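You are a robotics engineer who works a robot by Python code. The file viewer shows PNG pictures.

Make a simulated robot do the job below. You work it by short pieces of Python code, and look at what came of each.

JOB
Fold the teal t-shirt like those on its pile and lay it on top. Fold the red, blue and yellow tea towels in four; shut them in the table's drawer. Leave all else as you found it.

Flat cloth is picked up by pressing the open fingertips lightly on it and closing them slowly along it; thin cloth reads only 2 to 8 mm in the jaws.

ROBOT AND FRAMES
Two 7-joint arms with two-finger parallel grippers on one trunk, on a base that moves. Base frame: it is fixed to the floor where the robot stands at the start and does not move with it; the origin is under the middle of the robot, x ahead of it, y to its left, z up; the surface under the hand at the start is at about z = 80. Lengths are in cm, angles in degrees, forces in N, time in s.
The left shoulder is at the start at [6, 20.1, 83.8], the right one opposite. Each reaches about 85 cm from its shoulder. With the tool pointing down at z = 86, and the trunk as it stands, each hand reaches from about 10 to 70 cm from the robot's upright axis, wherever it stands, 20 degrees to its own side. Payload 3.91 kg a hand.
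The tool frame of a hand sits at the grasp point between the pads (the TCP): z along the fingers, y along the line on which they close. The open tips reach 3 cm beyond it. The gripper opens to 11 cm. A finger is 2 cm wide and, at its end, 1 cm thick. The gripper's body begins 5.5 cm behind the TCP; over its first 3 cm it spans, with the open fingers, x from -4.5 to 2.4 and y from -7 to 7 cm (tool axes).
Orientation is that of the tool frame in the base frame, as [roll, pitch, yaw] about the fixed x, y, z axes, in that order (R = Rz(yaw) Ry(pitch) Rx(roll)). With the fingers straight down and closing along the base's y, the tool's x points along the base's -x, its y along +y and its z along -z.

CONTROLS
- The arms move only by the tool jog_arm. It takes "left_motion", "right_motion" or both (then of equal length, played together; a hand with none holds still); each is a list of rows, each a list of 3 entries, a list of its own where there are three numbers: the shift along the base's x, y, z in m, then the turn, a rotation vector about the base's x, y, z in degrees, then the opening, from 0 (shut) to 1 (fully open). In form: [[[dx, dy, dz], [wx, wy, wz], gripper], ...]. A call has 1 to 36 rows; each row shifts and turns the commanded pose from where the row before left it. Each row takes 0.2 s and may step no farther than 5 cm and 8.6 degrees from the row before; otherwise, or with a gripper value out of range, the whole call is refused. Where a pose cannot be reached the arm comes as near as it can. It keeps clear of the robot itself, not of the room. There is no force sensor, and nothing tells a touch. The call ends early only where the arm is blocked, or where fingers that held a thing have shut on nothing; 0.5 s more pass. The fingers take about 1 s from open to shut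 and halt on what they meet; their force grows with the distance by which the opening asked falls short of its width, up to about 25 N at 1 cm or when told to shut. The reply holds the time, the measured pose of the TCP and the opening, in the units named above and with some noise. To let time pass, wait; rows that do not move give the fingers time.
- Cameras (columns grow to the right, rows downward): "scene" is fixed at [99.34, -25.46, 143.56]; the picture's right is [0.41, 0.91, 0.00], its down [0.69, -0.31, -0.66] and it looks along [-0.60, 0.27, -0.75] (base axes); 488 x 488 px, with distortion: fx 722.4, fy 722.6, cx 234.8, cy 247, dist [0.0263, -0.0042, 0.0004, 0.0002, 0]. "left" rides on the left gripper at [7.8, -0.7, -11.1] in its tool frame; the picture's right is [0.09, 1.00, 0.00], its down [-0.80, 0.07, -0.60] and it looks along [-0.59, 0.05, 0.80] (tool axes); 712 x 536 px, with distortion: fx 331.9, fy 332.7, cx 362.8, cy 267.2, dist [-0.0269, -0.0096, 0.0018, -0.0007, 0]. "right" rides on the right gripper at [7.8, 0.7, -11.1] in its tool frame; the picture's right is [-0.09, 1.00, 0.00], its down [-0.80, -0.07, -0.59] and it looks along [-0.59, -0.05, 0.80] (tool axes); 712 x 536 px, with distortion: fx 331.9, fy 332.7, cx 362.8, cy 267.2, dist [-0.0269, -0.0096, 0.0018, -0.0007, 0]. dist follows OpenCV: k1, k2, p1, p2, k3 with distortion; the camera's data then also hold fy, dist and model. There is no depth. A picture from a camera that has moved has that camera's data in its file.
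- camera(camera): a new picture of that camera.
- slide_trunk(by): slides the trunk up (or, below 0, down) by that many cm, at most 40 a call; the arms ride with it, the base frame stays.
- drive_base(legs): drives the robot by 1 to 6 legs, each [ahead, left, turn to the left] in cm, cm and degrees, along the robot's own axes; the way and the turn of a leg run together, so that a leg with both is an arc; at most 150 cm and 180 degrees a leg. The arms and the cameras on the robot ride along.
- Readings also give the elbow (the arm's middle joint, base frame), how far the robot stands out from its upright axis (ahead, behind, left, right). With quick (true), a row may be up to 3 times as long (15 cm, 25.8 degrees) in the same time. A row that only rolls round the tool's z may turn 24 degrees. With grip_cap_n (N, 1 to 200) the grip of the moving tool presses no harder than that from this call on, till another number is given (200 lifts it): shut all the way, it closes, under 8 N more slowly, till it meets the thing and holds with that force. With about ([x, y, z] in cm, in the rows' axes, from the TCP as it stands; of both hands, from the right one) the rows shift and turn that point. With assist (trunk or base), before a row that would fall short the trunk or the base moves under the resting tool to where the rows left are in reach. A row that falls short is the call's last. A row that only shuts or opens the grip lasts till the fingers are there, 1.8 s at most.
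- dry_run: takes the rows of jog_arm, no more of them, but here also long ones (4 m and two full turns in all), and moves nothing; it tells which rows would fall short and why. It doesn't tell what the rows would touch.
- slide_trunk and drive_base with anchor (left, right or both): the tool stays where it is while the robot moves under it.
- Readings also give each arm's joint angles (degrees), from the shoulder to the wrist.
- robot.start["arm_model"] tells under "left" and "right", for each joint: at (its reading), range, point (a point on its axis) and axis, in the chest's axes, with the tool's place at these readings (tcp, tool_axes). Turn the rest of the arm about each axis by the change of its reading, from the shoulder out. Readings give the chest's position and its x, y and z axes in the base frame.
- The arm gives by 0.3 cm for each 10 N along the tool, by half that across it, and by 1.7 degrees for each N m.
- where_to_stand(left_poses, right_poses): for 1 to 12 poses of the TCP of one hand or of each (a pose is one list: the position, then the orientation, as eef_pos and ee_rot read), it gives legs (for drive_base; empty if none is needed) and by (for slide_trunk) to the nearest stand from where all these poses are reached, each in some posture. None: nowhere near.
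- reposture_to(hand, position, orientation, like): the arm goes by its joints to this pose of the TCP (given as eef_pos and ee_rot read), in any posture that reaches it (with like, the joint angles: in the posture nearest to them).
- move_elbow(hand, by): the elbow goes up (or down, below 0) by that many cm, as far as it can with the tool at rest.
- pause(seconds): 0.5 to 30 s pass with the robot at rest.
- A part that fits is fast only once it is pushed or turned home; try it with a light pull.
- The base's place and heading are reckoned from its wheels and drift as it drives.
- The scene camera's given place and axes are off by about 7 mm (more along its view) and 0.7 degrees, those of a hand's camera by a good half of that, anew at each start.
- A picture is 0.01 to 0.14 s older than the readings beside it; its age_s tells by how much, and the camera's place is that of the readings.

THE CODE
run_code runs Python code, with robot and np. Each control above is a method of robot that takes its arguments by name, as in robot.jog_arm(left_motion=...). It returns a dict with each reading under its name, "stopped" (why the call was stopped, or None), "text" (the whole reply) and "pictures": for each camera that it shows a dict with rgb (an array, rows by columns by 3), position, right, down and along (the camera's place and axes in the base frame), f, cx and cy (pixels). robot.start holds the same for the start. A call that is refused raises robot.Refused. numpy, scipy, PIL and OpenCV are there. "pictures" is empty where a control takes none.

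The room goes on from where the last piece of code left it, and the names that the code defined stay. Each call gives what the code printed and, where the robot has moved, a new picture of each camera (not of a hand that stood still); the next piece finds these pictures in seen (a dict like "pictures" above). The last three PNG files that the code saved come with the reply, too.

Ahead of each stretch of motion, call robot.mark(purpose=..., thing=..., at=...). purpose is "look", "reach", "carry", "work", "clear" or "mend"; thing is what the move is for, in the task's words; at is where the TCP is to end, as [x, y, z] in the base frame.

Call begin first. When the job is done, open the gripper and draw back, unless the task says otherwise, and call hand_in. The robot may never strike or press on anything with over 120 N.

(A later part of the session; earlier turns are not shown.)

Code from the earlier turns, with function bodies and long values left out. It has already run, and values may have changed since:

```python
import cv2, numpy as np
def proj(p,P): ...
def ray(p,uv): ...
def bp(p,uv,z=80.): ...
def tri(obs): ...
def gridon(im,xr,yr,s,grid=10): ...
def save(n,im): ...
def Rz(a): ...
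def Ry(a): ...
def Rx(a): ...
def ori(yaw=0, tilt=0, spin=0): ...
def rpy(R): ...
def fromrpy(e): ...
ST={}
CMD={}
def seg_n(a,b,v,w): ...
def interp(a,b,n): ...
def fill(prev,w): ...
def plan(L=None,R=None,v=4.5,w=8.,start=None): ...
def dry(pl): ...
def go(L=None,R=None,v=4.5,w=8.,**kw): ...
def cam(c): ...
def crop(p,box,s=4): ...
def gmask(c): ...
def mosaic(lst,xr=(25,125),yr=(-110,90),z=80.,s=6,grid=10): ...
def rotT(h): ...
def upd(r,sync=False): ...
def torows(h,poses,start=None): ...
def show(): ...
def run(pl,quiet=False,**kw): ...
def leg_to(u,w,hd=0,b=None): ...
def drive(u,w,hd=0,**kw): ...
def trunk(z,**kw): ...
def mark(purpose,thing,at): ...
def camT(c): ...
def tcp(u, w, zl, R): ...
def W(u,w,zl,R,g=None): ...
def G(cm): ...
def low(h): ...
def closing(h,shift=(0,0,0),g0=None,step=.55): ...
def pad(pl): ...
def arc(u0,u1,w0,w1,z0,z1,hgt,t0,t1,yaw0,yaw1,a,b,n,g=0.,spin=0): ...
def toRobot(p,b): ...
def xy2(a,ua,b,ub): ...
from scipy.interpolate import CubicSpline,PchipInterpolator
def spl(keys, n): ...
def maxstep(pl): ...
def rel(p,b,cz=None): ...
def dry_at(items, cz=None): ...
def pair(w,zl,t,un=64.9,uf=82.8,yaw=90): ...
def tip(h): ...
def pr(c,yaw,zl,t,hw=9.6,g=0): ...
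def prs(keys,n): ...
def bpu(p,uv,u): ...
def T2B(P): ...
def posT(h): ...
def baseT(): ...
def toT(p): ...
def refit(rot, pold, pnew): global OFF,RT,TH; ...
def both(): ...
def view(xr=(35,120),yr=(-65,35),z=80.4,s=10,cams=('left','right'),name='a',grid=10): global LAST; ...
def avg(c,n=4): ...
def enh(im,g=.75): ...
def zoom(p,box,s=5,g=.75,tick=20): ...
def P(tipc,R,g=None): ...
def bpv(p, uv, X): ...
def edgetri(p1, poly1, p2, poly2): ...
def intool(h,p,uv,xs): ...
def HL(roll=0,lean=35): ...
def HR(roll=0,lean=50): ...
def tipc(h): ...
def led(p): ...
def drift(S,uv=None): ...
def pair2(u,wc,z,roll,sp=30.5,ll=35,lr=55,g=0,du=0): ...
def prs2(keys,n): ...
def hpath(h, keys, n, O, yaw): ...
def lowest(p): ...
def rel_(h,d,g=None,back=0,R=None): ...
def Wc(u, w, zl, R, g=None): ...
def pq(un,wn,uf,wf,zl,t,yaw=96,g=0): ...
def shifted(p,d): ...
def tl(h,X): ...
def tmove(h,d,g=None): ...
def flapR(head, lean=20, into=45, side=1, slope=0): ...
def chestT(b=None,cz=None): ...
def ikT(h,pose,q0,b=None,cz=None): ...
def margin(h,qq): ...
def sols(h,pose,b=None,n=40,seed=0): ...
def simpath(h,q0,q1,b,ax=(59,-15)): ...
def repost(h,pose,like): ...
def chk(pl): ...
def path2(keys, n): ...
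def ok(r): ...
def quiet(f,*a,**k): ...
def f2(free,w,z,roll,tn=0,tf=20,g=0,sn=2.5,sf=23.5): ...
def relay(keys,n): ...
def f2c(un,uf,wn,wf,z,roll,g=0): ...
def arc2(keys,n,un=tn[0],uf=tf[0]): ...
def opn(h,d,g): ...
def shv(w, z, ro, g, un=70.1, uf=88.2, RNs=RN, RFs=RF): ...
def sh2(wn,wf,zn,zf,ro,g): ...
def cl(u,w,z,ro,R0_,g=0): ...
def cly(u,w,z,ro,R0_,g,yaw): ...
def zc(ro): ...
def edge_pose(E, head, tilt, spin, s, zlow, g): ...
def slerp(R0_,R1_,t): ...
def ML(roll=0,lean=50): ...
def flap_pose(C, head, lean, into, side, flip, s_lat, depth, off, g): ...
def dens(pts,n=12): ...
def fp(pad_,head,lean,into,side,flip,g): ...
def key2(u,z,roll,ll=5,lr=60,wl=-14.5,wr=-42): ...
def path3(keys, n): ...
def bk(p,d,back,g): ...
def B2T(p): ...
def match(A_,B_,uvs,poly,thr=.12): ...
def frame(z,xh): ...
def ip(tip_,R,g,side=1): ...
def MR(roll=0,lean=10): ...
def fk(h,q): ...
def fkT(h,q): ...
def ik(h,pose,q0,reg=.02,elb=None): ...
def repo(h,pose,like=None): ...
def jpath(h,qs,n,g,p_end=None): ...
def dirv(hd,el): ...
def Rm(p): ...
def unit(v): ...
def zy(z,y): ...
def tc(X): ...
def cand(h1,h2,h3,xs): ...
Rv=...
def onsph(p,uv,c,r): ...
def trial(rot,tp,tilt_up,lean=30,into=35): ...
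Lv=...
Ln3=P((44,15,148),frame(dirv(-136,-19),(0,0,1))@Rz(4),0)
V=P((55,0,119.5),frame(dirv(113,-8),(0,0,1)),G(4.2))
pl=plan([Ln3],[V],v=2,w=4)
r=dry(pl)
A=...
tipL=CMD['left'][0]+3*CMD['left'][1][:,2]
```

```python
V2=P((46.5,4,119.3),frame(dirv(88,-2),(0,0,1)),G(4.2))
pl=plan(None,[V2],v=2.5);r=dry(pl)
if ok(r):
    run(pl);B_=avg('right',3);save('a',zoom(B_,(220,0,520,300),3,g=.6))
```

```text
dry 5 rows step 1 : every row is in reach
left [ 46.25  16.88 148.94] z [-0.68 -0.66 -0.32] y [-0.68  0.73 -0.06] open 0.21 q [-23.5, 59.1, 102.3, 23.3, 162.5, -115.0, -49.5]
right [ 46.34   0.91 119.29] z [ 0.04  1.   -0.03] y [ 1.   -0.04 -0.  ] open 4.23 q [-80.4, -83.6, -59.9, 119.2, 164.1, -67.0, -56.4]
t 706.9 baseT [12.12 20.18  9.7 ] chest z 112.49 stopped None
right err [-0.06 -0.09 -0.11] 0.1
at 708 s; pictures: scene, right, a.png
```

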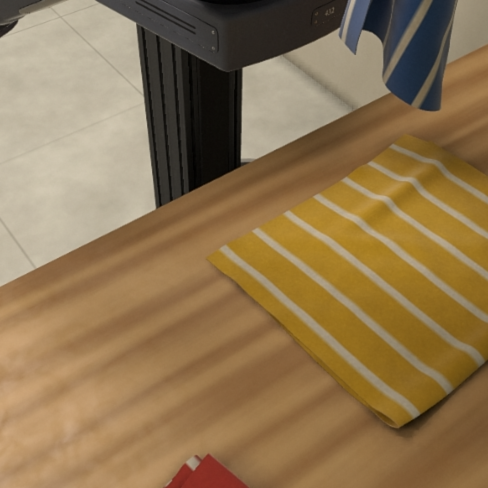

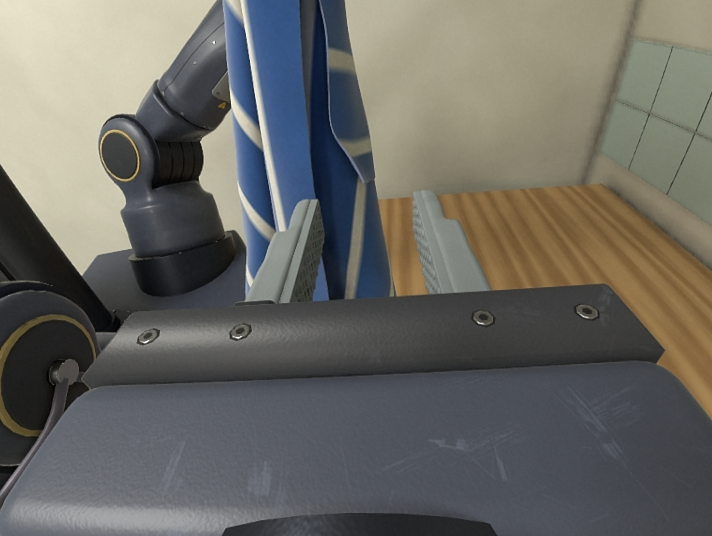

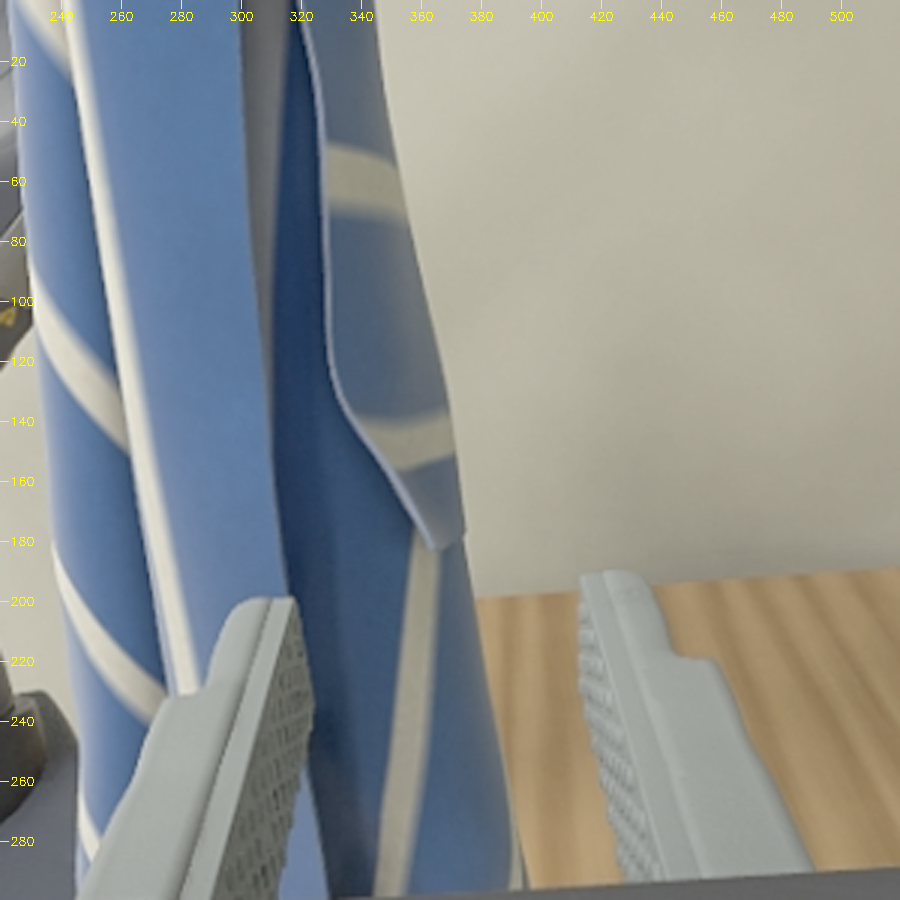

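```python
print('corner',tri([(A,(314,139)),(B_,(364,183))]))
print('stripe1',tri([(A,(305,108)),(B_,(345,149))]),'stripe2',tri([(A,(291,33)),(B_,(328,59))]))
match(A,B_,[(325,139),(340,138),(352,135),(362,131)],[(364,183),(369,181),(375,177)])
print('long edge C-D');match(A,B_,[(270,40),(274,90),(280,140),(288,185)],[(300,0),(303,60),(309,120),(311,160),(315,198)])
print('inner stripe');match(A,B_,[(333,145),(331,180),(328,220)],[(361,183),(358,220),(354,260),(350,297)])
print('inner stripe 0');match(A,B_,[(286,30),(291,80),(296,130)],[(309,0),(308,60),(309,120)])
```

```text
corner (array([ 46.75,   9.61, 118.85]), array([0.02, 0.02]))
stripe1 (array([ 45.78,  10.7 , 120.73]), array([0.03, 0.03])) stripe2 (array([ 45.43,  11.36, 125.53]), array([0.01, 0.01]))
(325, 139) [47.04, 10.75, 118.4] [368.0, 181.0] 0.0
(340, 138) [47.36, 12.66, 117.7] [372.0, 179.0] 0.0
(352, 135) [47.65, 14.38, 117.17] [375.0, 177.0] 0.08
(362, 131) [47.73, 16.33, 116.53] [375.0, 177.0] 0.28
long edge C-D
(270, 40) [44.11, 10.62, 125.26] [304.0, 70.0] 0.05
(274, 90) [43.92, 9.94, 122.25] [310.0, 130.0] 0.0
(280, 140) [43.58, 9.55, 118.6] [314.0, 192.0] 0.01
(288, 185) [44.04, 8.53, 116.96] [315.0, 198.0] 1.61
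inner stripe
(333, 145) [46.46, 12.86, 116.91] [360.0, 189.0] 0.01
(331, 180) [45.86, 12.51, 113.62] [357.0, 230.0] 0.01
(328, 220) [44.96, 12.03, 109.12] [352.0, 278.0] 0.01
inner stripe 0
(286, 30) [44.18, 12.69, 125.5] [308.0, 60.0] 0.04
(291, 80) [43.6, 12.8, 122.12] [309.0, 120.0] 0.01
(296, 130) [44.5, 10.21, 121.0] [309.0, 120.0] 1.78
at 708 s; pictures: none, as the robot has not moved
```

```python
Rg=frame(dirv(88,-3),(0,0,1))
g=P((47.15,12.8,119.45),Rg,G(3.4));i1=P((47.0,8,119.6),Rg,G(3.4))
pl=plan(None,[i1,g],v=[2.2,1.3]);r=dry(pl)
if ok(r):
    run(pl);C_=avg('right',3);save('a',zoom(C_,(220,60,520,320),3,g=.6))
```

```text
dry 6 rows step 1 : every row is in reach
left [ 46.22  16.89 148.96] z [-0.68 -0.66 -0.32] y [-0.68  0.73 -0.06] open 0.21 q [-23.5, 59.1, 102.3, 23.4, 162.5, -114.9, -49.5]
right [ 46.93   9.66 119.48] z [ 0.04  1.   -0.05] y [ 1.   -0.04 -0.  ] open 3.43 q [-90.1, -79.1, -64.9, 127.5, 158.8, -48.6, -52.0]
t 709.5 baseT [12.12 20.18  9.7 ] chest z 112.49 stopped None
right err [-0.12 -0.14 -0.13] 0.4
at 710 s; pictures: scene, right, a.png
```

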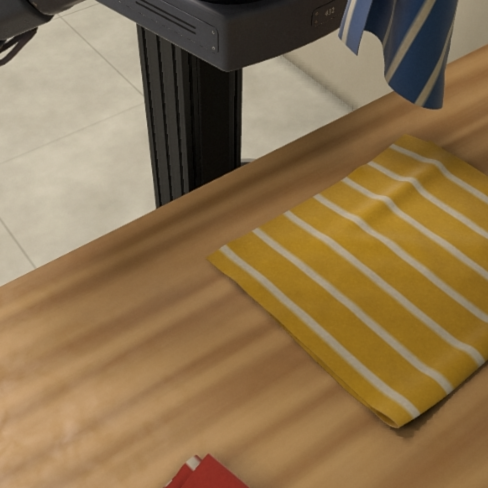

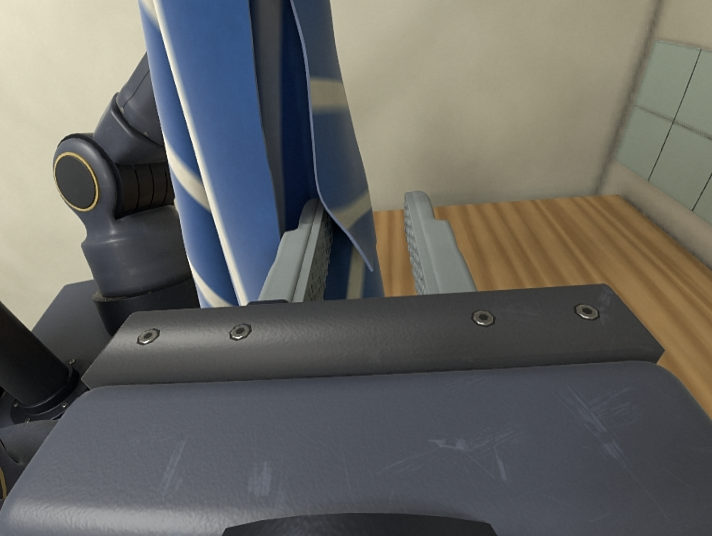

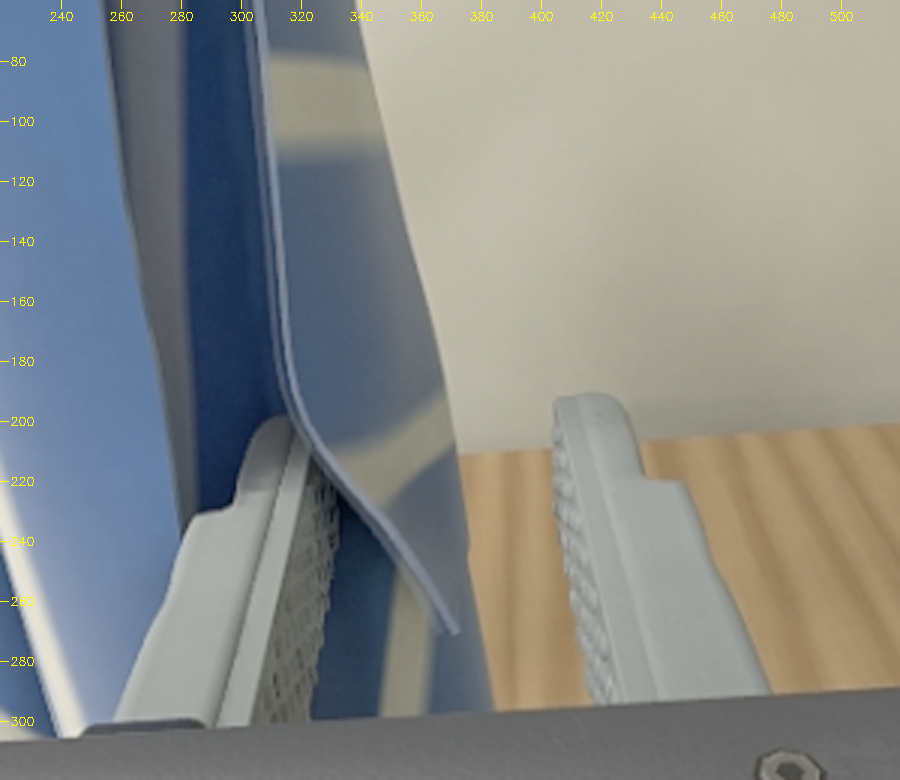

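```python
run({'right':closing('right',shift=(-.5,0.1,0),step=.9)})
save('a',zoom(avg('right',3),(220,60,520,320),3,g=.6))
```

```text
left [ 46.21  16.88 148.96] z [-0.68 -0.66 -0.32] y [-0.68  0.73 -0.06] open 0.21 q [-23.5, 59.1, 102.3, 23.4, 162.5, -114.9, -49.5]
right [ 46.47   9.75 119.48] z [ 0.04  1.   -0.05] y [ 1.   -0.04  0.  ] open 0.21 q [-89.6, -78.8, -64.4, 128.3, 158.9, -48.4, -51.6]
t 711.5 baseT [12.12 20.18  9.7 ] chest z 112.49 stopped None
right err [-0.08 -0.15 -0.13] 0.2
at 713 s; pictures: scene, right, a.png
```

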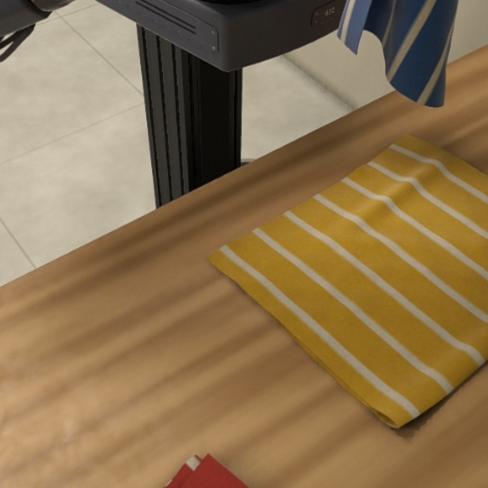

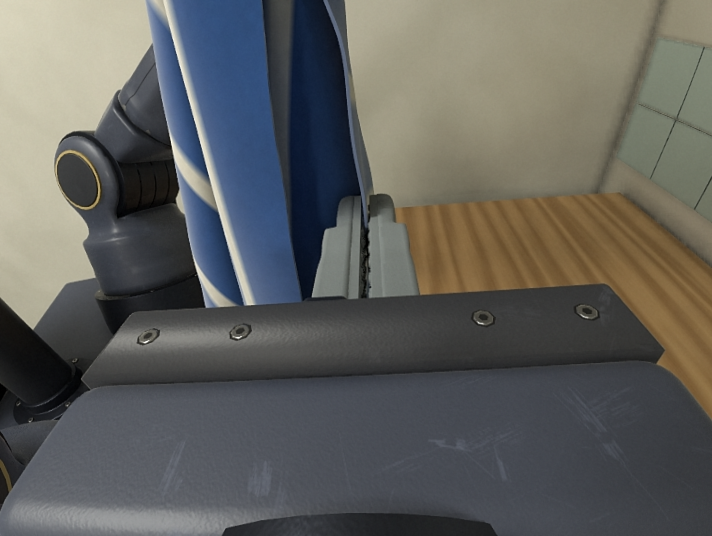

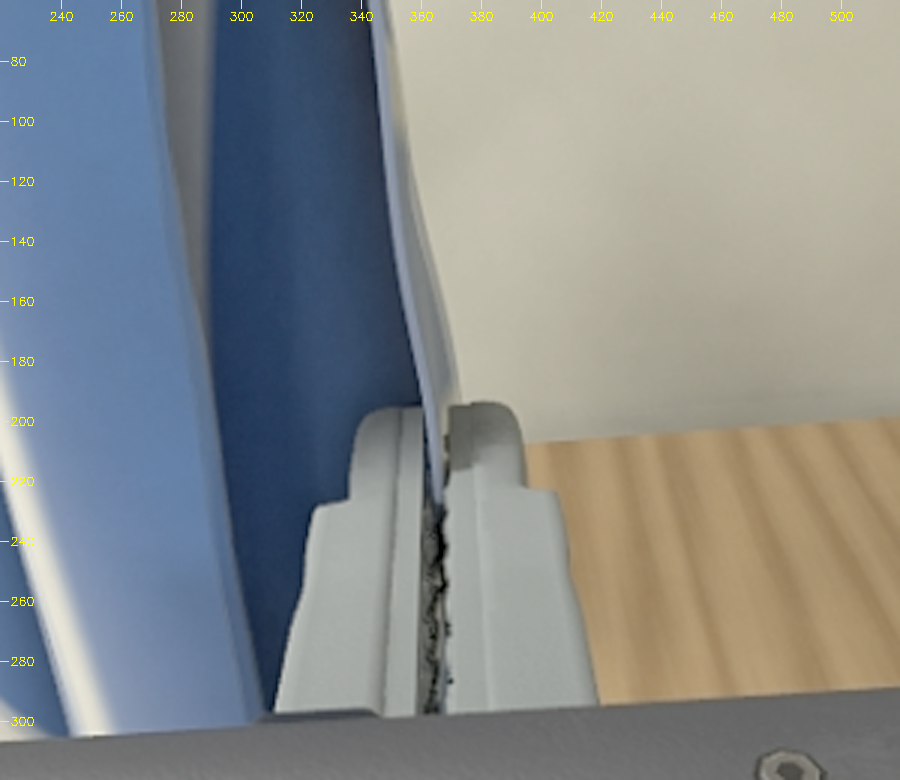

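```python
print('yellow far-left corner',bp(Rv,[(98,232)],80.5),'far-right',bp(Lv,[(535,75)],80.5))
def HLr(roll,lean): return HL(roll,lean)
Lw=[P((46,27,148),frame(dirv(-115,-20),(0,0,1)),0),P((47,40,146),frame(dirv(-98,-25),(0,0,1)),0),P((47,50,141),HL(0,58),0),P((46.5,53.8,139),HL(5,55),0)]
for lr,ro in[(-20,5),(-25,15),(-30,20)]:
    Rw=[P((47.5,12,125),MR(0,-62),0),P((48,15,135),MR(ro/2,-38),0),P((47.5,22.3,139),MR(ro,lr-3),0),P((46.5,26,138.3),MR(ro,lr),0)]
    pl=plan(Lw,Rw,v=3,w=6);dry(pl)
chk(pl);print(np.round(MR(0,-62),2))
print(ik('left',Lw[-1],ST['left_joint angles'],elb=135),ik('right',Rw[-1],ST['right_joint angles'],elb=140))
```

```text
yellow far-left corner [[73.38 20.97 80.5 ]] far-right [[ 166.72 -125.89   80.5 ]]
dry 36 rows step 1 : left hand would fall short: row 34, 35, 36 (row 34: joint 5, 6 at its end (1 is at the shoulder); short by 1.8 cm and 2.0 degrees; no clear posture reaches the last pose from here; it does with the base 10.0 cm ahead and 0.0 to the left; it does with the tool turned by [0.0, -9.0, 12.0] degrees about the base axes; with assist the robot looks for a place from which the rows are in reach)
right hand would fall short: row 15, 16, 17, 18, 19, 20, 21, 22, 23, 29 (row 15: joint 1 at its end (1 is at the shoulder); short by 0.3 cm and 5.0 degrees; no clear posture reaches the last pose from here; it does with the base 0.0 cm ahead and 20.0 to the left; it does with the tool turned by [12.0, -8.0, 5.0] degrees about the base axes; with assist the robot looks for a place from which the rows are in reach)
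dry 36 rows step 1 : left hand would fall short: row 34, 35, 36 (row 34: joint 5, 6 at its end (1 is at the shoulder); short by 1.8 cm and 2.0 degrees; no clear posture reaches the last pose from here; it does with the base 10.0 cm ahead and 0.0 to the left; it does with the tool turned by [0.0, -9.0, 12.0] degrees about the base axes; with assist the robot looks for a place from which the rows are in reach)
right hand would fall short: row 15, 16, 17, 18, 19, 20, 21, 22, 23, 33, 34, 35, 36 (row 15: joint 1 at its end (1 is at the shoulder); short by 0.3 cm and 5.0 degrees; no clear posture reaches the last pose from here; it does with the base 0.0 cm ahead and 20.0 to the left; it does with the tool turned by [14.0, 2.0, 4.0] degrees about the base axes; with assist the robot looks for a place from which the rows are in reach)
dry 36 rows step 1 : left hand would fall short: row 34, 35, 36 (row 34: joint 5, 6 at its end (1 is at the shoulder); short by 1.8 cm and 2.0 degrees; no clear posture reaches the last pose from here; it does with the base 10.0 cm ahead and 0.0 to the left; it does with the tool turned by [0.0, -9.0, 12.0] degrees about the base axes; with assist the robot looks for a place from which the rows are in reach)
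right hand would fall short: row 15, 16, 17, 18, 19, 20, 21, 22, 23 (row 15: joint 1 at its end (1 is at the shoulder); short by 0.3 cm and 5.0 degrees; no clear posture reaches the last pose from here; it does with the base 14.1 cm ahead and 14.1 to the left; it does with the tool turned by [14.0, 2.0, 5.0] degrees about the base axes; with assist the robot looks for a place from which the rows are in reach)
span [28.8 28.9 28.9 29.  29.  29.1 29.1 29.2 29.2 29.2 29.2 29.2 29.1 29.1
 29.  28.9 28.8 28.7 28.6 28.4 28.3 28.1 27.9 27.7 27.5 26.8 26.4 26.3
 26.7 27.3 27.1 27.1 27.4 27.8 27.8 27.8]
[[-0.    1.    0.  ]
 [ 0.47  0.   -0.88]
 [-0.88  0.   -0.47]]
(array([  56.,   42.,  112.,   52.,  164., -115.,  -59.]), 1.34, array([ 23.,  69., 130.]), array([ 45.,  72., 152.])) (array([ -89.,   45.,  -65.,   53.,  164., -115.,  -56.]), 2.52, array([ 19.,  15., 143.]), array([ 39.,  36., 156.]))
at 713 s; pictures: scene
```

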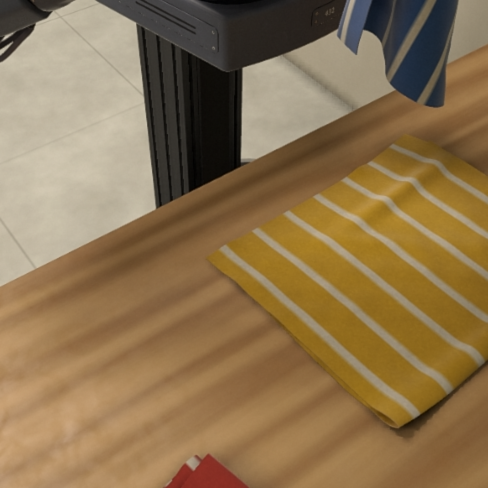

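```python
def path4(keys,n):
    # uL,wL,zL,leanL,rollL, uR,wR,zR,leanR,rollR
    k=np.array(keys,float);f=PchipInterpolator(np.arange(len(k)),k);L=[];R=[]
    for x in f(np.linspace(0,len(k)-1,n+1)[1:]):
        L.append(list(P(x[:3],HL(x[4],x[3]),0)));R.append(list(P(x[5:8],MR(x[9],x[8]),0)))
    return {'left':L,'right':R}
def K(u,z,roll,ll=50,lr=22,wl=53.8,wr=26): return [u,wl,z+.3,ll,roll,u,wr,z-.3,lr,roll]
keys=[K(46.5,138.5,18,52,28),K(51,130,15,52,25),K(58,122,15),K(66,112,20),K(74,102.5,28),K(66,99,36,46,20),K(56,91,44,42,18),K(48,83.3,48,40,16)]
full=path4(keys,28)
for b in[(14,30,0),(14,30,8),(10,30,5),(18,30,5),(12,26,10)]:
    pl={h:[rel([*x],b) for x in full[h]] for h in full}
    k0=path4([keys[0],keys[0]],1);pl={h:[rel(k0[h][0],b)]+pl[h] for h in pl}
    print(b,quiet(dry,pl)['text'][:420])
```

```text
(14, 30, 0) right hand would fall short: row 5, 6, 7, 8, 9, 10, 11, 12, 13, 14, 15, 16, 17, 18, 19, 20, 21, 22, 23, 24, 25, 26, 27, 28, 29 (row 5: joint 1, 5 at its end (1 is at the shoulder); short by 1.1 cm and 1.0 degrees; the last pose is in reach with the trunk moved by -5.0 cm; with assist the robot looks for a place from which the rows are in reach)
(14, 30, 8) right hand would fall short: row 10, 11, 12, 13, 14, 15, 16, 17, 18, 19, 20, 21, 26, 27, 28, 29 (row 10: joint 1 at its end (1 is at the shoulder); short by 3.1 cm and 0.0 degrees; the last pose is in reach with the trunk moved by -25.0 cm; with assist the robot looks for a place from which the rows are in reach)
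(10, 30, 5) right hand would fall short: row 5, 6, 7, 8, 9, 10, 11, 12, 13, 14, 15, 16, 17, 18, 19, 20, 21, 22, 23, 24, 25, 26, 27, 28, 29 (row 5: joint 1, 5 at its end (1 is at the shoulder); short by 1.7 cm and 1.0 degrees; the last pose is in reach with the trunk moved by -5.0 cm; with assist the robot looks for a place from which the rows are in reach)
(18, 30, 5) right hand would fall short: row 10, 11, 12, 13, 14, 15, 16, 17, 18, 19, 20, 21, 22, 23, 24, 25, 26, 27, 28, 29 (row 10: joint 1 at its end (1 is at the shoulder); short by 1.1 cm and 0.0 degrees; the last pose is in reach with the trunk moved by -30.0 cm; with assist the robot looks for a place from which the rows are in reach)
(12, 26, 10) right hand would fall short: row 7, 8, 9, 10, 11, 12, 13, 14, 15, 16, 17, 18, 19, 20, 21, 22, 23, 24, 25, 26, 27, 28, 29 (row 7: joint 1, 5 at its end (1 is at the shoulder); short by 2.1 cm and 1.0 degrees; the last pose is in reach with the trunk moved by -5.0 cm; with assist the robot looks for a place from which the rows are in reach)
at 713 s; pictures: scene
```

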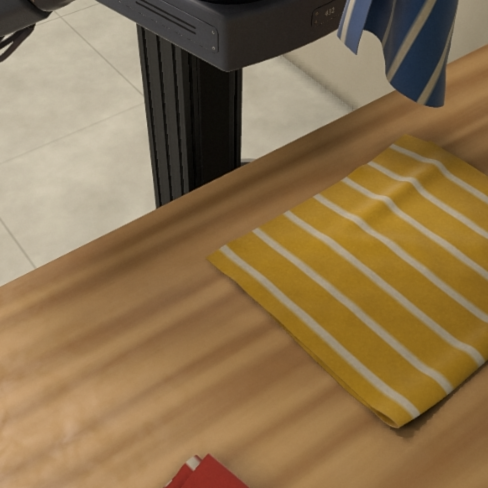

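```python
b=(14,30,5)
lay=[[rel(x,b) for x in path4([k,k],1)[h]][0] for k in keys for h in('left','right')]
layL=lay[0::2];layR=lay[1::2]
print(np.round(layL[0][0],1),np.round(layR[0][0],1),np.round(layR[0][1][:,2],2))
def sub(pl,k): 
    n=len(pl['right']);idx=list(range(n-1,-1,-k))[::-1];return {h:[pl[h][i] for i in idx] for h in pl}
res=[]
for u_,w_,z_,ln,ro in[(46,5,138,25,15),(46,0,138,25,15),(42,5,138,25,15),(50,5,138,25,25),(46,10,138,25,15),(46,10,140,35,15),(40,10,139,25,10),(46,15,139,28,18),(38,0,138,25,10),(50,12,142,30,30)]:
    Rw=[P((47,8,125),MR(0,62),0),P((u_,w_,z_),MR(ro,ln),0),layR[0]]
    p1=sub(plan(None,Rw,v=4),1);pl={'right':p1['right'][-26:]+layR[1:]}
    print((u_,w_,z_,ln,ro),len(p1['right']),quiet(dry,pl)['text'][:200])
```

```text
[ 41.8  48.9 140.6] [ 44.1  17.4 140.7] [ 0.23  0.49 -0.84]
(46, 5, 138, 25, 15) 13 right hand would fall short: row 14, 15, 16, 17, 18, 19, 20 (row 14: the arm would meet the other arm; short by 4.2 cm and 2.0 degrees; the last pose is in reach with the trunk moved by -5.0 cm; with 
(46, 0, 138, 25, 15) 14 right hand would fall short: row 15, 16, 17, 18, 19, 20, 21 (row 15: the arm would meet the other arm; short by 4.3 cm and 2.0 degrees; the last pose is in reach with the trunk moved by -5.0 cm; with 
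(42, 5, 138, 25, 15) 13 right hand would fall short: row 14, 15, 16, 17, 18, 19, 20 (row 14: the arm would meet the other arm; short by 4.2 cm and 2.0 degrees; the last pose is in reach with the trunk moved by -5.0 cm; with 
(50, 5, 138, 25, 25) 14 right hand would fall short: row 15, 16, 17, 18, 19, 20, 21 (row 15: the arm would meet the other arm; short by 4.3 cm and 2.0 degrees; the last pose is in reach with the trunk moved by -5.0 cm; with 
(46, 10, 138, 25, 15) 12 right hand would fall short: row 13, 14, 15, 16, 17, 18, 19 (row 13: the arm would meet the other arm; short by 4.3 cm and 2.0 degrees; the last pose is in reach with the trunk moved by -5.0 cm; with 
(46, 10, 140, 35, 15) 12 right hand would fall short: row 13, 14, 15, 16, 17, 18, 19 (row 13: the arm would meet the other arm; short by 4.2 cm and 2.0 degrees; the last pose is in reach with the trunk moved by -5.0 cm; with 
(40, 10, 139, 25, 10) 12 right hand would fall short: row 13, 14, 15, 16, 17, 18, 19 (row 13: the arm would meet the other arm; short by 4.3 cm and 2.0 degrees; the last pose is in reach with the trunk moved by -5.0 cm; with 
(46, 15, 139, 28, 18) 11 right hand would fall short: row 12, 13, 14, 15, 16, 17, 18 (row 12: the arm would meet the other arm; short by 4.2 cm and 2.0 degrees; the last pose is in reach with the trunk moved by -5.0 cm; with 
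(38, 0, 138, 25, 10) 14 right hand would fall short: row 15, 16, 17, 18, 19, 20, 21 (row 15: the arm would meet the other arm; short by 4.2 cm and 2.0 degrees; the last pose is in reach with the trunk moved by -5.0 cm; with 
(50, 12, 142, 30, 30) 13 right hand would fall short: row 14, 15, 16, 17, 18, 19, 20 (row 14: the arm would meet the other arm; short by 4.2 cm and 2.0 degrees; the last pose is in reach with the trunk moved by -5.0 cm; with
at 713 s; pictures: scene
```

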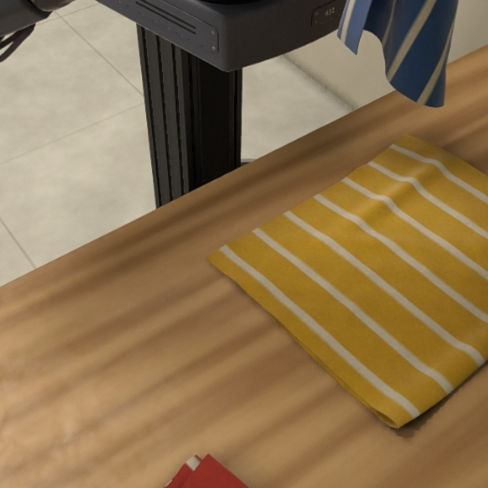

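```python
def spread(u_,w_,z_,ln,ro):
    Rw=[P((47,8,125),MR(0,62),0),P((u_,w_,z_),MR(ro,ln),0),layR[0]]
    Lw=[P((46,23,148),frame(dirv(-115,-20),(0,0,1)),0),P((u_,w_+26.5,z_+7),HL(8,62),0),layL[0]]
    return plan(Lw,Rw,v=4)
for a_ in[(46,5,138,25,15),(46,0,138,25,15),(42,5,138,25,15),(50,5,138,25,25),(46,10,138,25,15),(46,10,140,35,15),(40,10,139,25,10),(46,15,139,28,18),(38,0,138,25,10),(50,12,142,30,30)]:
    p1=spread(*a_);pl={'left':p1['left']+layL[1:],'right':p1['right']+layR[1:]}
    print(a_,len(p1['right']),quiet(dry,pl)['text'][:200])
```

```text
(46, 5, 138, 25, 15) 14 right hand would fall short: row 16, 17, 18, 19, 20, 21 (row 16: joint 1 at its end (1 is at the shoulder); short by 4.4 cm and 1.0 degrees; the last pose is in reach with the trunk moved by -5.0 cm; 
(46, 0, 138, 25, 15) 15 right hand would fall short: row 17, 18, 19, 20, 21, 22 (row 17: joint 1 at its end (1 is at the shoulder); short by 4.6 cm and 1.0 degrees; the last pose is in reach with the trunk moved by -5.0 cm; 
(42, 5, 138, 25, 15) 13 right hand would fall short: row 15, 16, 17, 18, 19, 20 (row 15: joint 1 at its end (1 is at the shoulder); short by 4.4 cm and 1.0 degrees; the last pose is in reach with the trunk moved by -5.0 cm; 
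(50, 5, 138, 25, 25) 15 right hand would fall short: row 17, 18, 19, 20, 21, 22 (row 17: joint 1 at its end (1 is at the shoulder); short by 4.6 cm and 1.0 degrees; the last pose is in reach with the trunk moved by -5.0 cm; 
(46, 10, 138, 25, 15) 13 right hand would fall short: row 15, 16, 17, 18, 19, 20 (row 15: joint 1 at its end (1 is at the shoulder); short by 4.5 cm and 2.0 degrees; the last pose is in reach with the trunk moved by -5.0 cm; 
(46, 10, 140, 35, 15) 13 right hand would fall short: row 15, 16, 17, 18, 19, 20 (row 15: joint 1 at its end (1 is at the shoulder); short by 4.5 cm and 2.0 degrees; the last pose is in reach with the trunk moved by -5.0 cm; 
(40, 10, 139, 25, 10) 13 right hand would fall short: row 15, 16, 17, 18, 19, 20 (row 15: joint 1 at its end (1 is at the shoulder); short by 4.4 cm and 2.0 degrees; the last pose is in reach with the trunk moved by -5.0 cm; 
(46, 15, 139, 28, 18) 12 right hand would fall short: row 14, 15, 16, 17, 18, 19 (row 14: joint 1 at its end (1 is at the shoulder); short by 4.5 cm and 2.0 degrees; the last pose is in reach with the trunk moved by -5.0 cm; 
(38, 0, 138, 25, 10) 15 right hand would fall short: row 17, 18, 19, 20, 21, 22 (row 17: joint 1 at its end (1 is at the shoulder); short by 4.4 cm and 1.0 degrees; the last pose is in reach with the trunk moved by -5.0 cm; 
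(50, 12, 142, 30, 30) 14 right hand would fall short: row 16, 17, 18, 19, 20, 21 (row 16: joint 1, 5 at its end (1 is at the shoulder); short by 4.2 cm and 2.0 degrees; the last pose is in reach with the trunk moved by -5.0 c
at 713 s; pictures: scene
```

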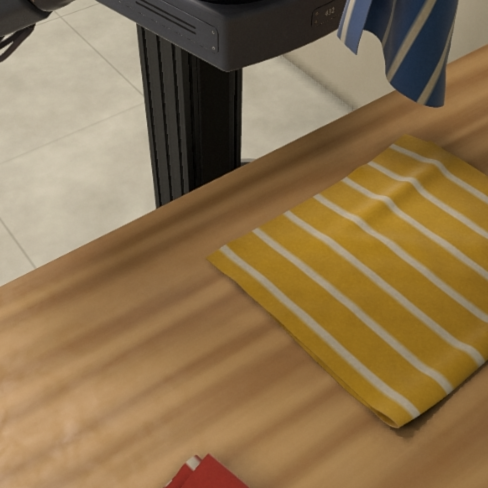

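```python
Rw=[P((47,12,122.5),MR(0,72),0),P((46.5,11,127),MR(3,58),0),P((46,14,136),MR(12,36),0),layR[0]]
Lw=[P((45,20,148),frame(dirv(-124,-20),(0,0,1)),0),P((45.5,28,148),frame(dirv(-108,-22),(0,0,1)),0),P((44.5,39.5,146),HL(8,62),0),layL[0]]
Lw[-1]=(layL[0][0],layL[0][1],0);Rw[-1]=(layR[0][0],layR[0][1],0)
pl=plan(Lw,Rw,v=2.8,w=6);chk(pl);r=dry(pl)
print([round(max(l[0][2]+3*l[1][2,2]-62,r_[0][2]+3*r_[1][2,2]-53.3),1) for l,r_ in zip(pl['left'],pl['right'])])
```

```text
span [27.9 27.3 26.8 26.4 26.5 27.  26.5 26.3 26.4 26.7 27.4 27.2 27.2 27.4
 27.8]
dry 15 rows step 1 : every row is in reach
[np.float64(86.0), np.float64(86.0), np.float64(86.0), np.float64(86.0), np.float64(86.0), np.float64(86.0), np.float64(85.6), np.float64(85.2), np.float64(84.8), np.float64(84.4), np.float64(84.0), np.float64(83.2), np.float64(83.8), np.float64(84.3), np.float64(84.9)]
at 713 s; pictures: scene
```

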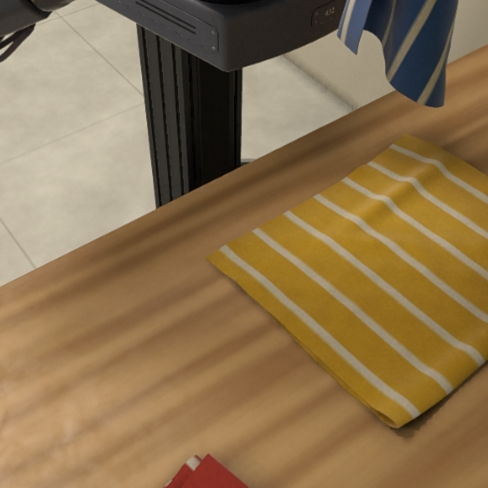

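```python
mark('work','blue tea towel',Rw[-1][0]);run(pl);print(B2T(ST['left_elbow']),B2T(ST['right_elbow']),ST['stands out'])
```

```text
left [ 41.89  48.9  140.59] z [ 0.25 -0.77 -0.59] y [-0.95 -0.07 -0.3 ] open 0.21 q [58.8, 49.7, 138.8, 75.3, 147.1, -103.6, -43.6]
right [ 43.93  17.3  140.65] z [ 0.23  0.49 -0.84] y [0.95 0.08 0.31] open 0.21 q [-115.9, -15.5, -52.4, 82.2, 155.1, -91.2, -34.2]
t 717.4 baseT [12.12 20.18  9.7 ] chest z 112.57 stopped None
left err [0.09 0.03 0.03] 0.5
right err [-0.21 -0.09 -0.07] 0.2
[ 22.83103633  71.37434436 125.6       ] [ 28.12881757 -16.34266376 140.4       ] [40.0, 29.0, 55.0, 47.0]
at 718 s; pictures: scene, right, left
```

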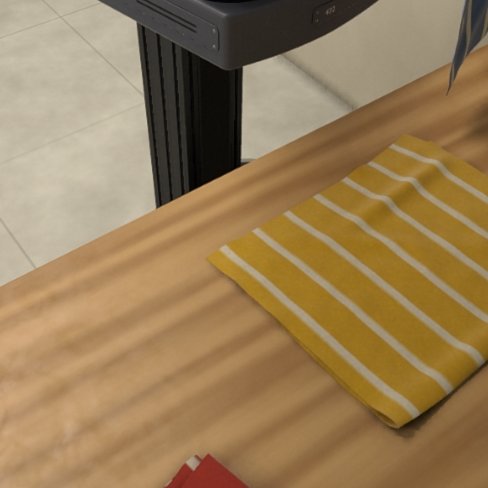

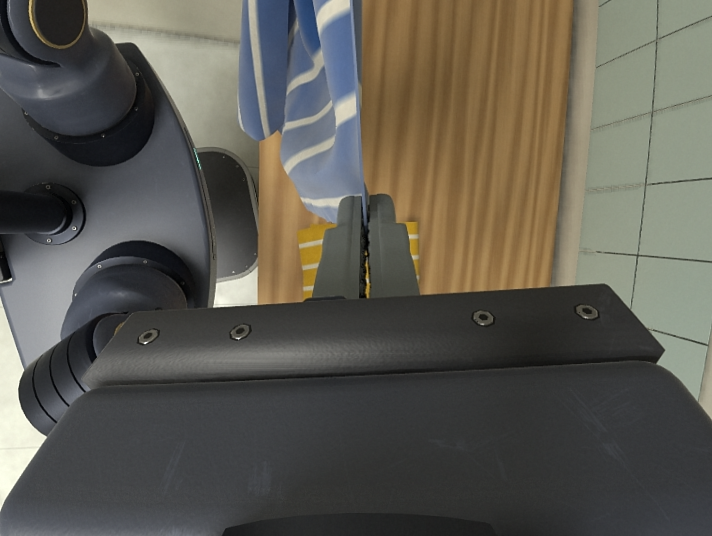

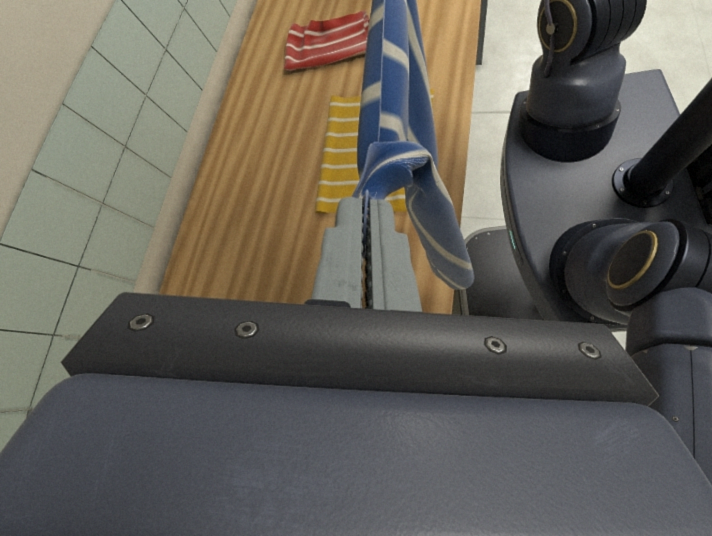

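```python
robot.pause(seconds=1.5)
Lv=avg('left',6);Rv=avg('right',6)
save('a',zoom(Lv,(320,60,500,300),5,g=.6));save('b',zoom(Rv,(220,0,400,240),4,g=.7));save('c',zoom(Lv,(330,120,450,230),8,g=.55))
```

```text
at 722 s; pictures: scene, a.png, b.png, c.png
```

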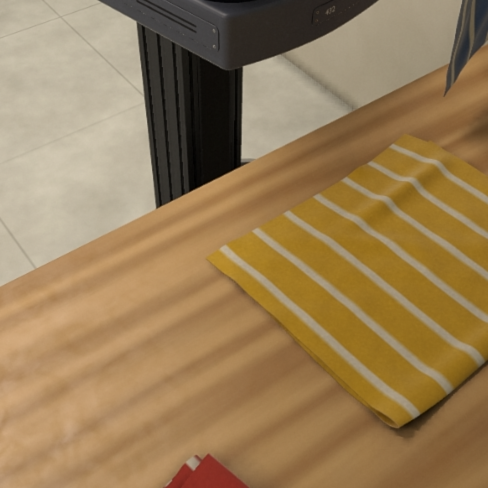

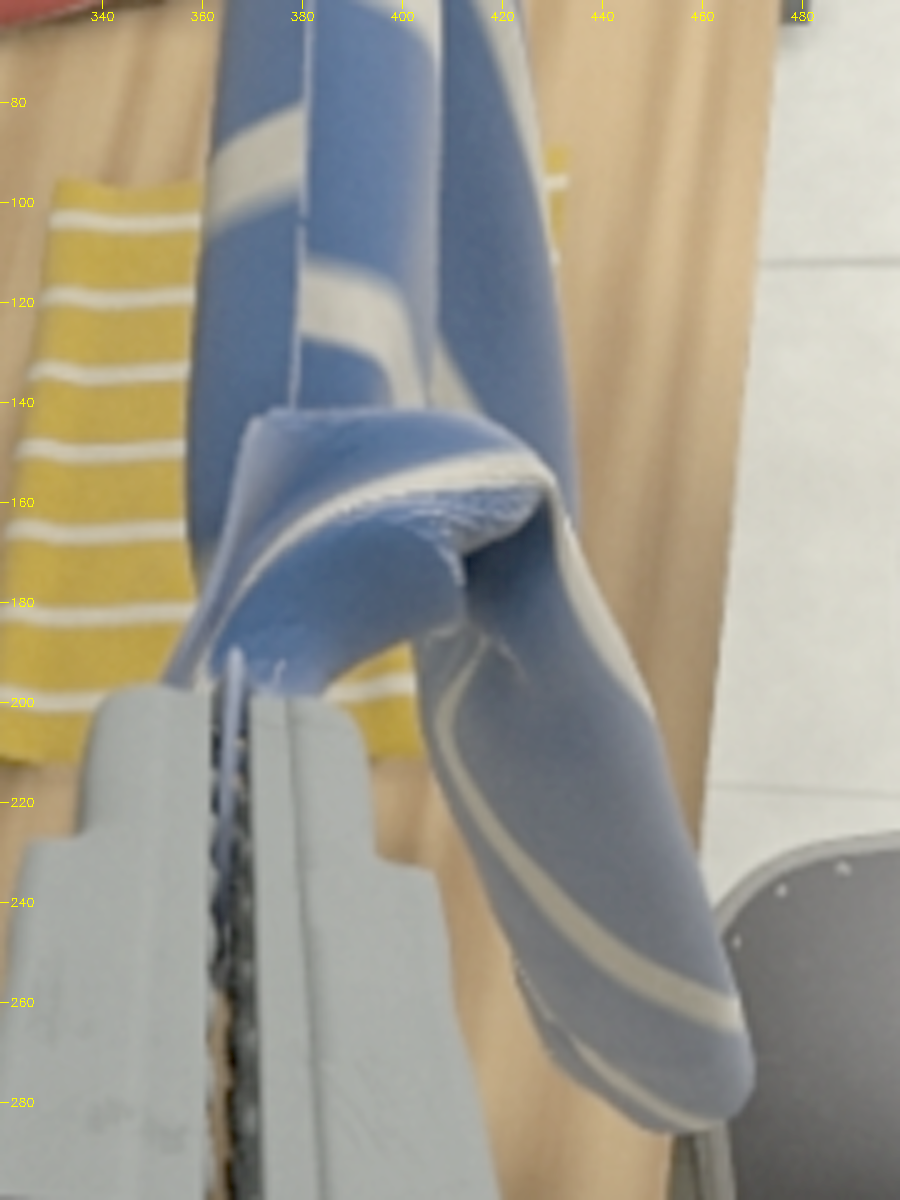

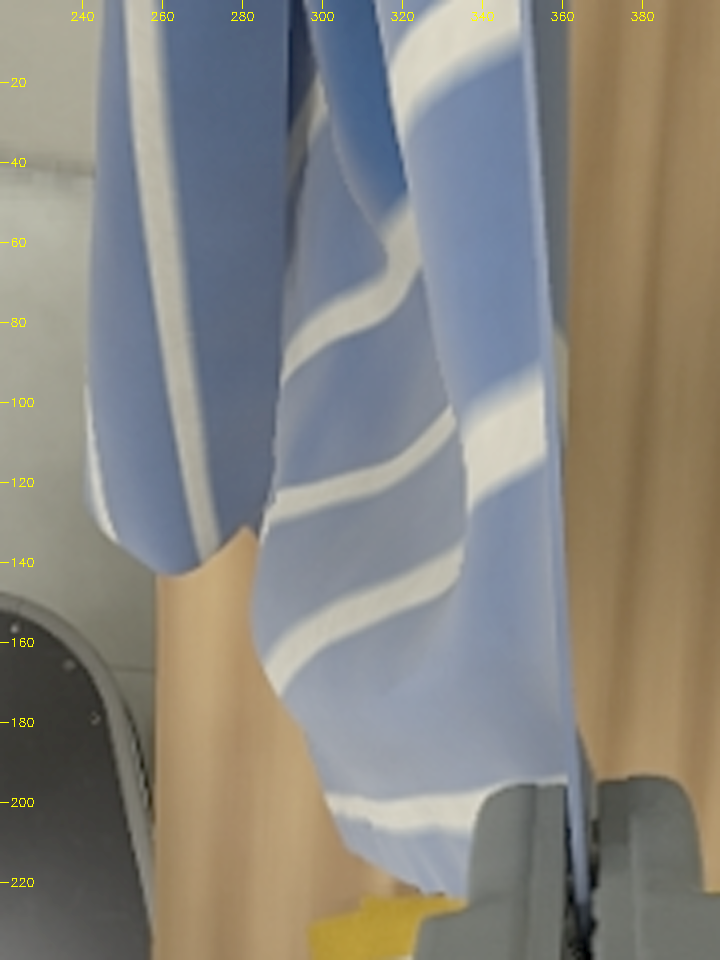

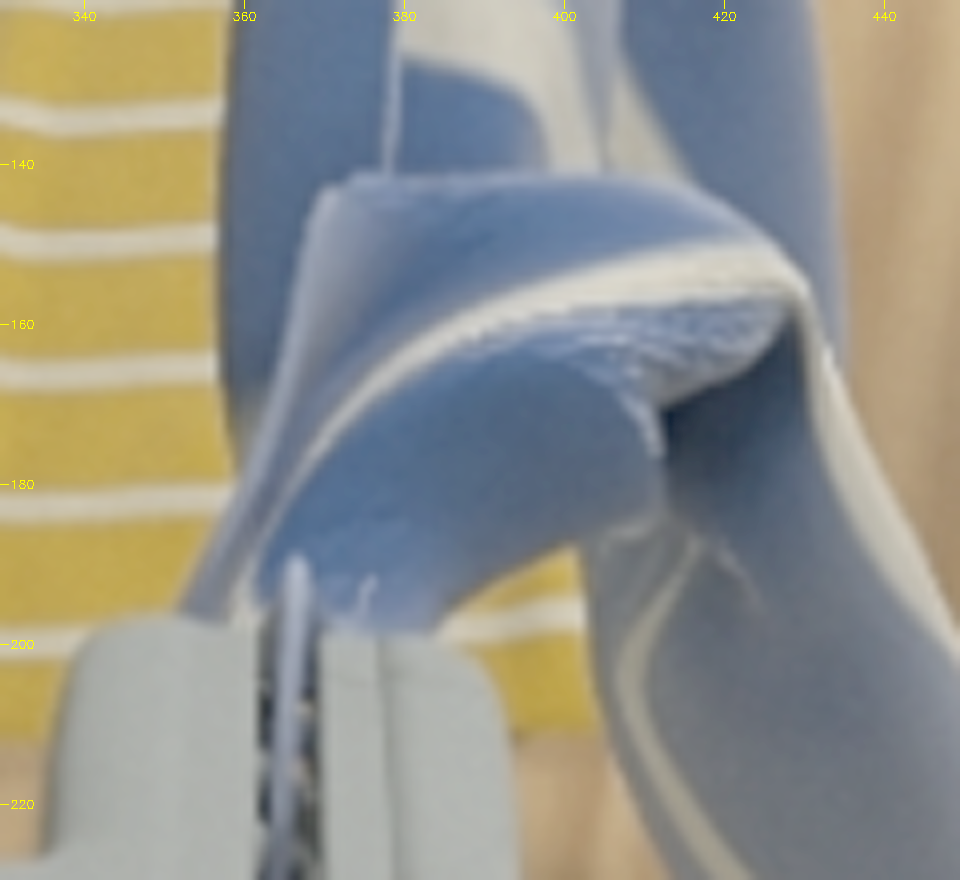

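```python
qL=np.array(ST['left_joint angles'])
for k,x in zip(keys,layL):
    out=[]
    for e in(135,125,115,105):
        s=ik('left',x,qL,elb=e,reg=.005)
        out.append((int(s[2][2]),int(s[2][1]),s[0][4:].astype(int).tolist(),s[1]))
    print(k[:3],out)
```

```text
[46.5, 53.8, 138.8] [(130, 70, [164, -96, -59], 0.01), (125, 71, [145, -104, -42], 0.0), (123, 70, [136, -110, -34], 0.02), (123, 70, [136, -110, -34], 0.05)]
[51, 53.8, 130.3] [(128, 71, [164, -88, -68], 0.02), (125, 73, [155, -91, -60], 0.0), (115, 70, [126, -111, -35], 0.0), (115, 70, [125, -113, -34], 0.03)]
[58, 53.8, 122.3] [(129, 71, [164, -79, -81], 0.01), (125, 72, [154, -82, -72], 0.0), (115, 72, [130, -96, -55], 0.0), (108, 67, [110, -115, -44], 0.01)]
[66, 53.8, 112.3] [(127, 70, [164, -67, -97], 0.02), (125, 71, [159, -68, -93], 0.0), (115, 73, [133, -79, -77], 0.0), (105, 69, [107, -98, -66], 0.0)]
[74, 53.8, 102.8] [(121, 70, [164, -58, -113], 0.04), (121, 70, [164, -58, -113], 0.01), (115, 71, [143, -63, -101], 0.0), (105, 69, [112, -78, -89], 0.0)]
[66, 53.8, 99.3] [(123, 73, [164, -38, -122], 0.04), (123, 73, [164, -38, -122], 0.01), (115, 74, [138, -45, -103], 0.0), (105, 73, [114, -60, -89], 0.0)]
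[56, 53.8, 91.3] [(120, 74, [164, -17, -143], 0.06), (119, 74, [164, -17, -143], 0.02), (115, 75, [137, -22, -119], 0.0), (105, 74, [109, -38, -98], 0.0)]
[48, 53.8, 83.6] [(113, 74, [164, -10, -168], 0.09), (113, 74, [164, -10, -168], 0.05), (113, 74, [164, -10, -168], 0.01), (105, 72, [111, -24, -121], 0.0)]
at 722 s; pictures: none, as the robot has not moved
```

```python
def side(hd,el,sg=1):
    z=dirv(hd,el);return frame(z,sg*dirv(hd+90,0))
R1=P((54,16,147),side(15,-38),0);L1=P((47,41,141),HL(5,64),0)
for hd,tp in[(-50,(62,12,149)),(-45,(62,8,149)),(-40,(64,8,149)),(-55,(58,10,149))]:
    R2=P((58,12,149),side(-15,-32),0);R3=P(tp,side(hd,-28),0)
    L2=P((48,47,141),HL(5,68),G(4.2));L3=P((56,36,121),frame(dirv(-62,0),(-1,-.3,.3)),G(4.2))
    L4=P((60,26,134),frame(dirv(-62,-10),(-.6,-.3,.8)),0);R4=P((56,10,146),side(0,-40),0)
    p1=sub(plan([L1,L2,L3,L4,layL[0]],[R1,R2,R3,R4,layR[0]],v=4.5),2)
    pl={'left':p1['left']+layL[1:],'right':p1['right']+layR[1:]}
    print(hd,tp,len(p1['left']),quiet(dry,pl)['text'][:420])
```

```text
-50 (62, 12, 149) 17 right hand would fall short: row 19, 20, 21, 22, 23, 24 (row 19: joint 1 at its end (1 is at the shoulder); short by 4.2 cm and 1.0 degrees; the last pose is in reach with the trunk moved by -25.0 cm; with assist the robot looks for a place from which the rows are in reach)
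-45 (62, 8, 149) 16 right hand would fall short: row 18, 19, 20, 21, 22, 23 (row 18: joint 1 at its end (1 is at the shoulder); short by 4.2 cm and 1.0 degrees; the last pose is in reach with the trunk moved by -25.0 cm; with assist the robot looks for a place from which the rows are in reach)
-40 (64, 8, 149) 16 right hand would fall short: row 18, 19, 20, 21, 22, 23 (row 18: joint 1 at its end (1 is at the shoulder); short by 4.2 cm and 1.0 degrees; the last pose is in reach with the trunk moved by -25.0 cm; with assist the robot looks for a place from which the rows are in reach)
-55 (58, 10, 149) 17 right hand would fall short: row 19, 20, 21, 22, 23, 24 (row 19: joint 1 at its end (1 is at the shoulder); short by 4.2 cm and 2.0 degrees; the last pose is in reach with the trunk moved by -25.0 cm; with assist the robot looks for a place from which the rows are in reach)
at 722 s; pictures: scene
```

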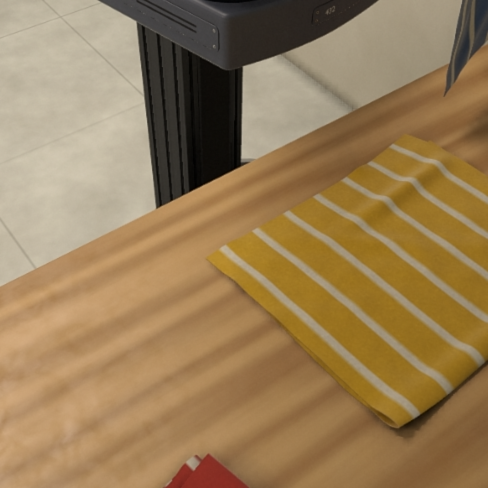

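```python
R1=P((54,16,148),side(10,-34),0);L1=P((47,41,142),HL(5,64),0)
Lo=(L1[0],L1[1],G(5));Lb=bk(L1,(0,2,0),6,G(5));Lv_=P((51,41,125),frame(dirv(-82,-6),(0,0,1)),G(4.2))
p1=plan([L1],[R1],v=2.5,w=6);chk(p1)
st={h:p1[h][-1] for h in p1}
p2=plan([Lo,Lo,Lb,Lv_],[R1]*4,v=[3,3,3.5,4],start=st)
pl={h:p1[h]+p2[h] for h in p1};r=dry(pl)
if ok(r):
    mark('mend','blue tea towel',L1[0]);run(p1)
    run(plan([Lo],None))
    run(plan([Lb,Lv_],None,v=[3.5,4]));robot.pause(seconds=5)
    A=avg('left',2);Rv=avg('right',2);save('a',zoom(A,(200,0,520,320),3,g=.6));save('b',enh(Rv['rgb'],.7))
```

```text
span [27.5 27.2 27.  26.9 26.7 26.7 26.6 26.6]
dry 19 rows step 1 : every row is in reach
left [ 46.97  43.7  143.31] z [ 0.04 -0.9  -0.44] y [-1.    0.   -0.09] open 0.21 q [41.9, 51.4, 126.5, 64.9, 153.7, -99.9, -36.9]
right [ 51.4   15.55 149.51] z [ 0.82  0.14 -0.56] y [0.55 0.1  0.83] open 0.21 q [-107.4, -2.8, -45.8, 75.7, 122.8, -85.4, -46.2]
t 724.8 baseT [12.12 20.18  9.7 ] chest z 112.61 stopped None
left err [ 0.09  0.01 -0.  ] 0.2
right err [-0.15 -0.02 -0.17] 0.1
left [ 46.98  43.67 143.22] z [ 0.04 -0.9  -0.43] y [-1.    0.   -0.09] open 5.0 q [42.0, 51.5, 126.6, 65.2, 153.7, -99.6, -36.9]
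right [ 51.43  15.5  149.53] z [ 0.82  0.14 -0.56] y [0.55 0.1  0.83] open 0.21 q [-107.4, -2.9, -45.8, 75.6, 122.8, -85.4, -46.3]
t 726.2 baseT [12.12 20.18  9.7 ] chest z 112.61 stopped None
left err [ 0.09 -0.03 -0.09] 0.2
left [ 50.56  43.96 125.26] z [ 0.14 -0.99 -0.1 ] y [-0.99 -0.14 -0.  ] open 4.3 q [59.8, 83.6, 122.1, 97.5, 147.1, -73.6, -42.3]
right [ 51.4   15.52 149.55] z [ 0.82  0.14 -0.56] y [0.55 0.1  0.83] open 0.21 q [-107.5, -3.0, -45.7, 75.9, 122.6, -85.4, -46.1]
t 728.9 baseT [12.12 20.18  9.7 ] chest z 112.73 stopped None
left err [-0.02  0.   -0.05] 0.2
at 735 s; pictures: scene, right, left, a.png, b.png
```

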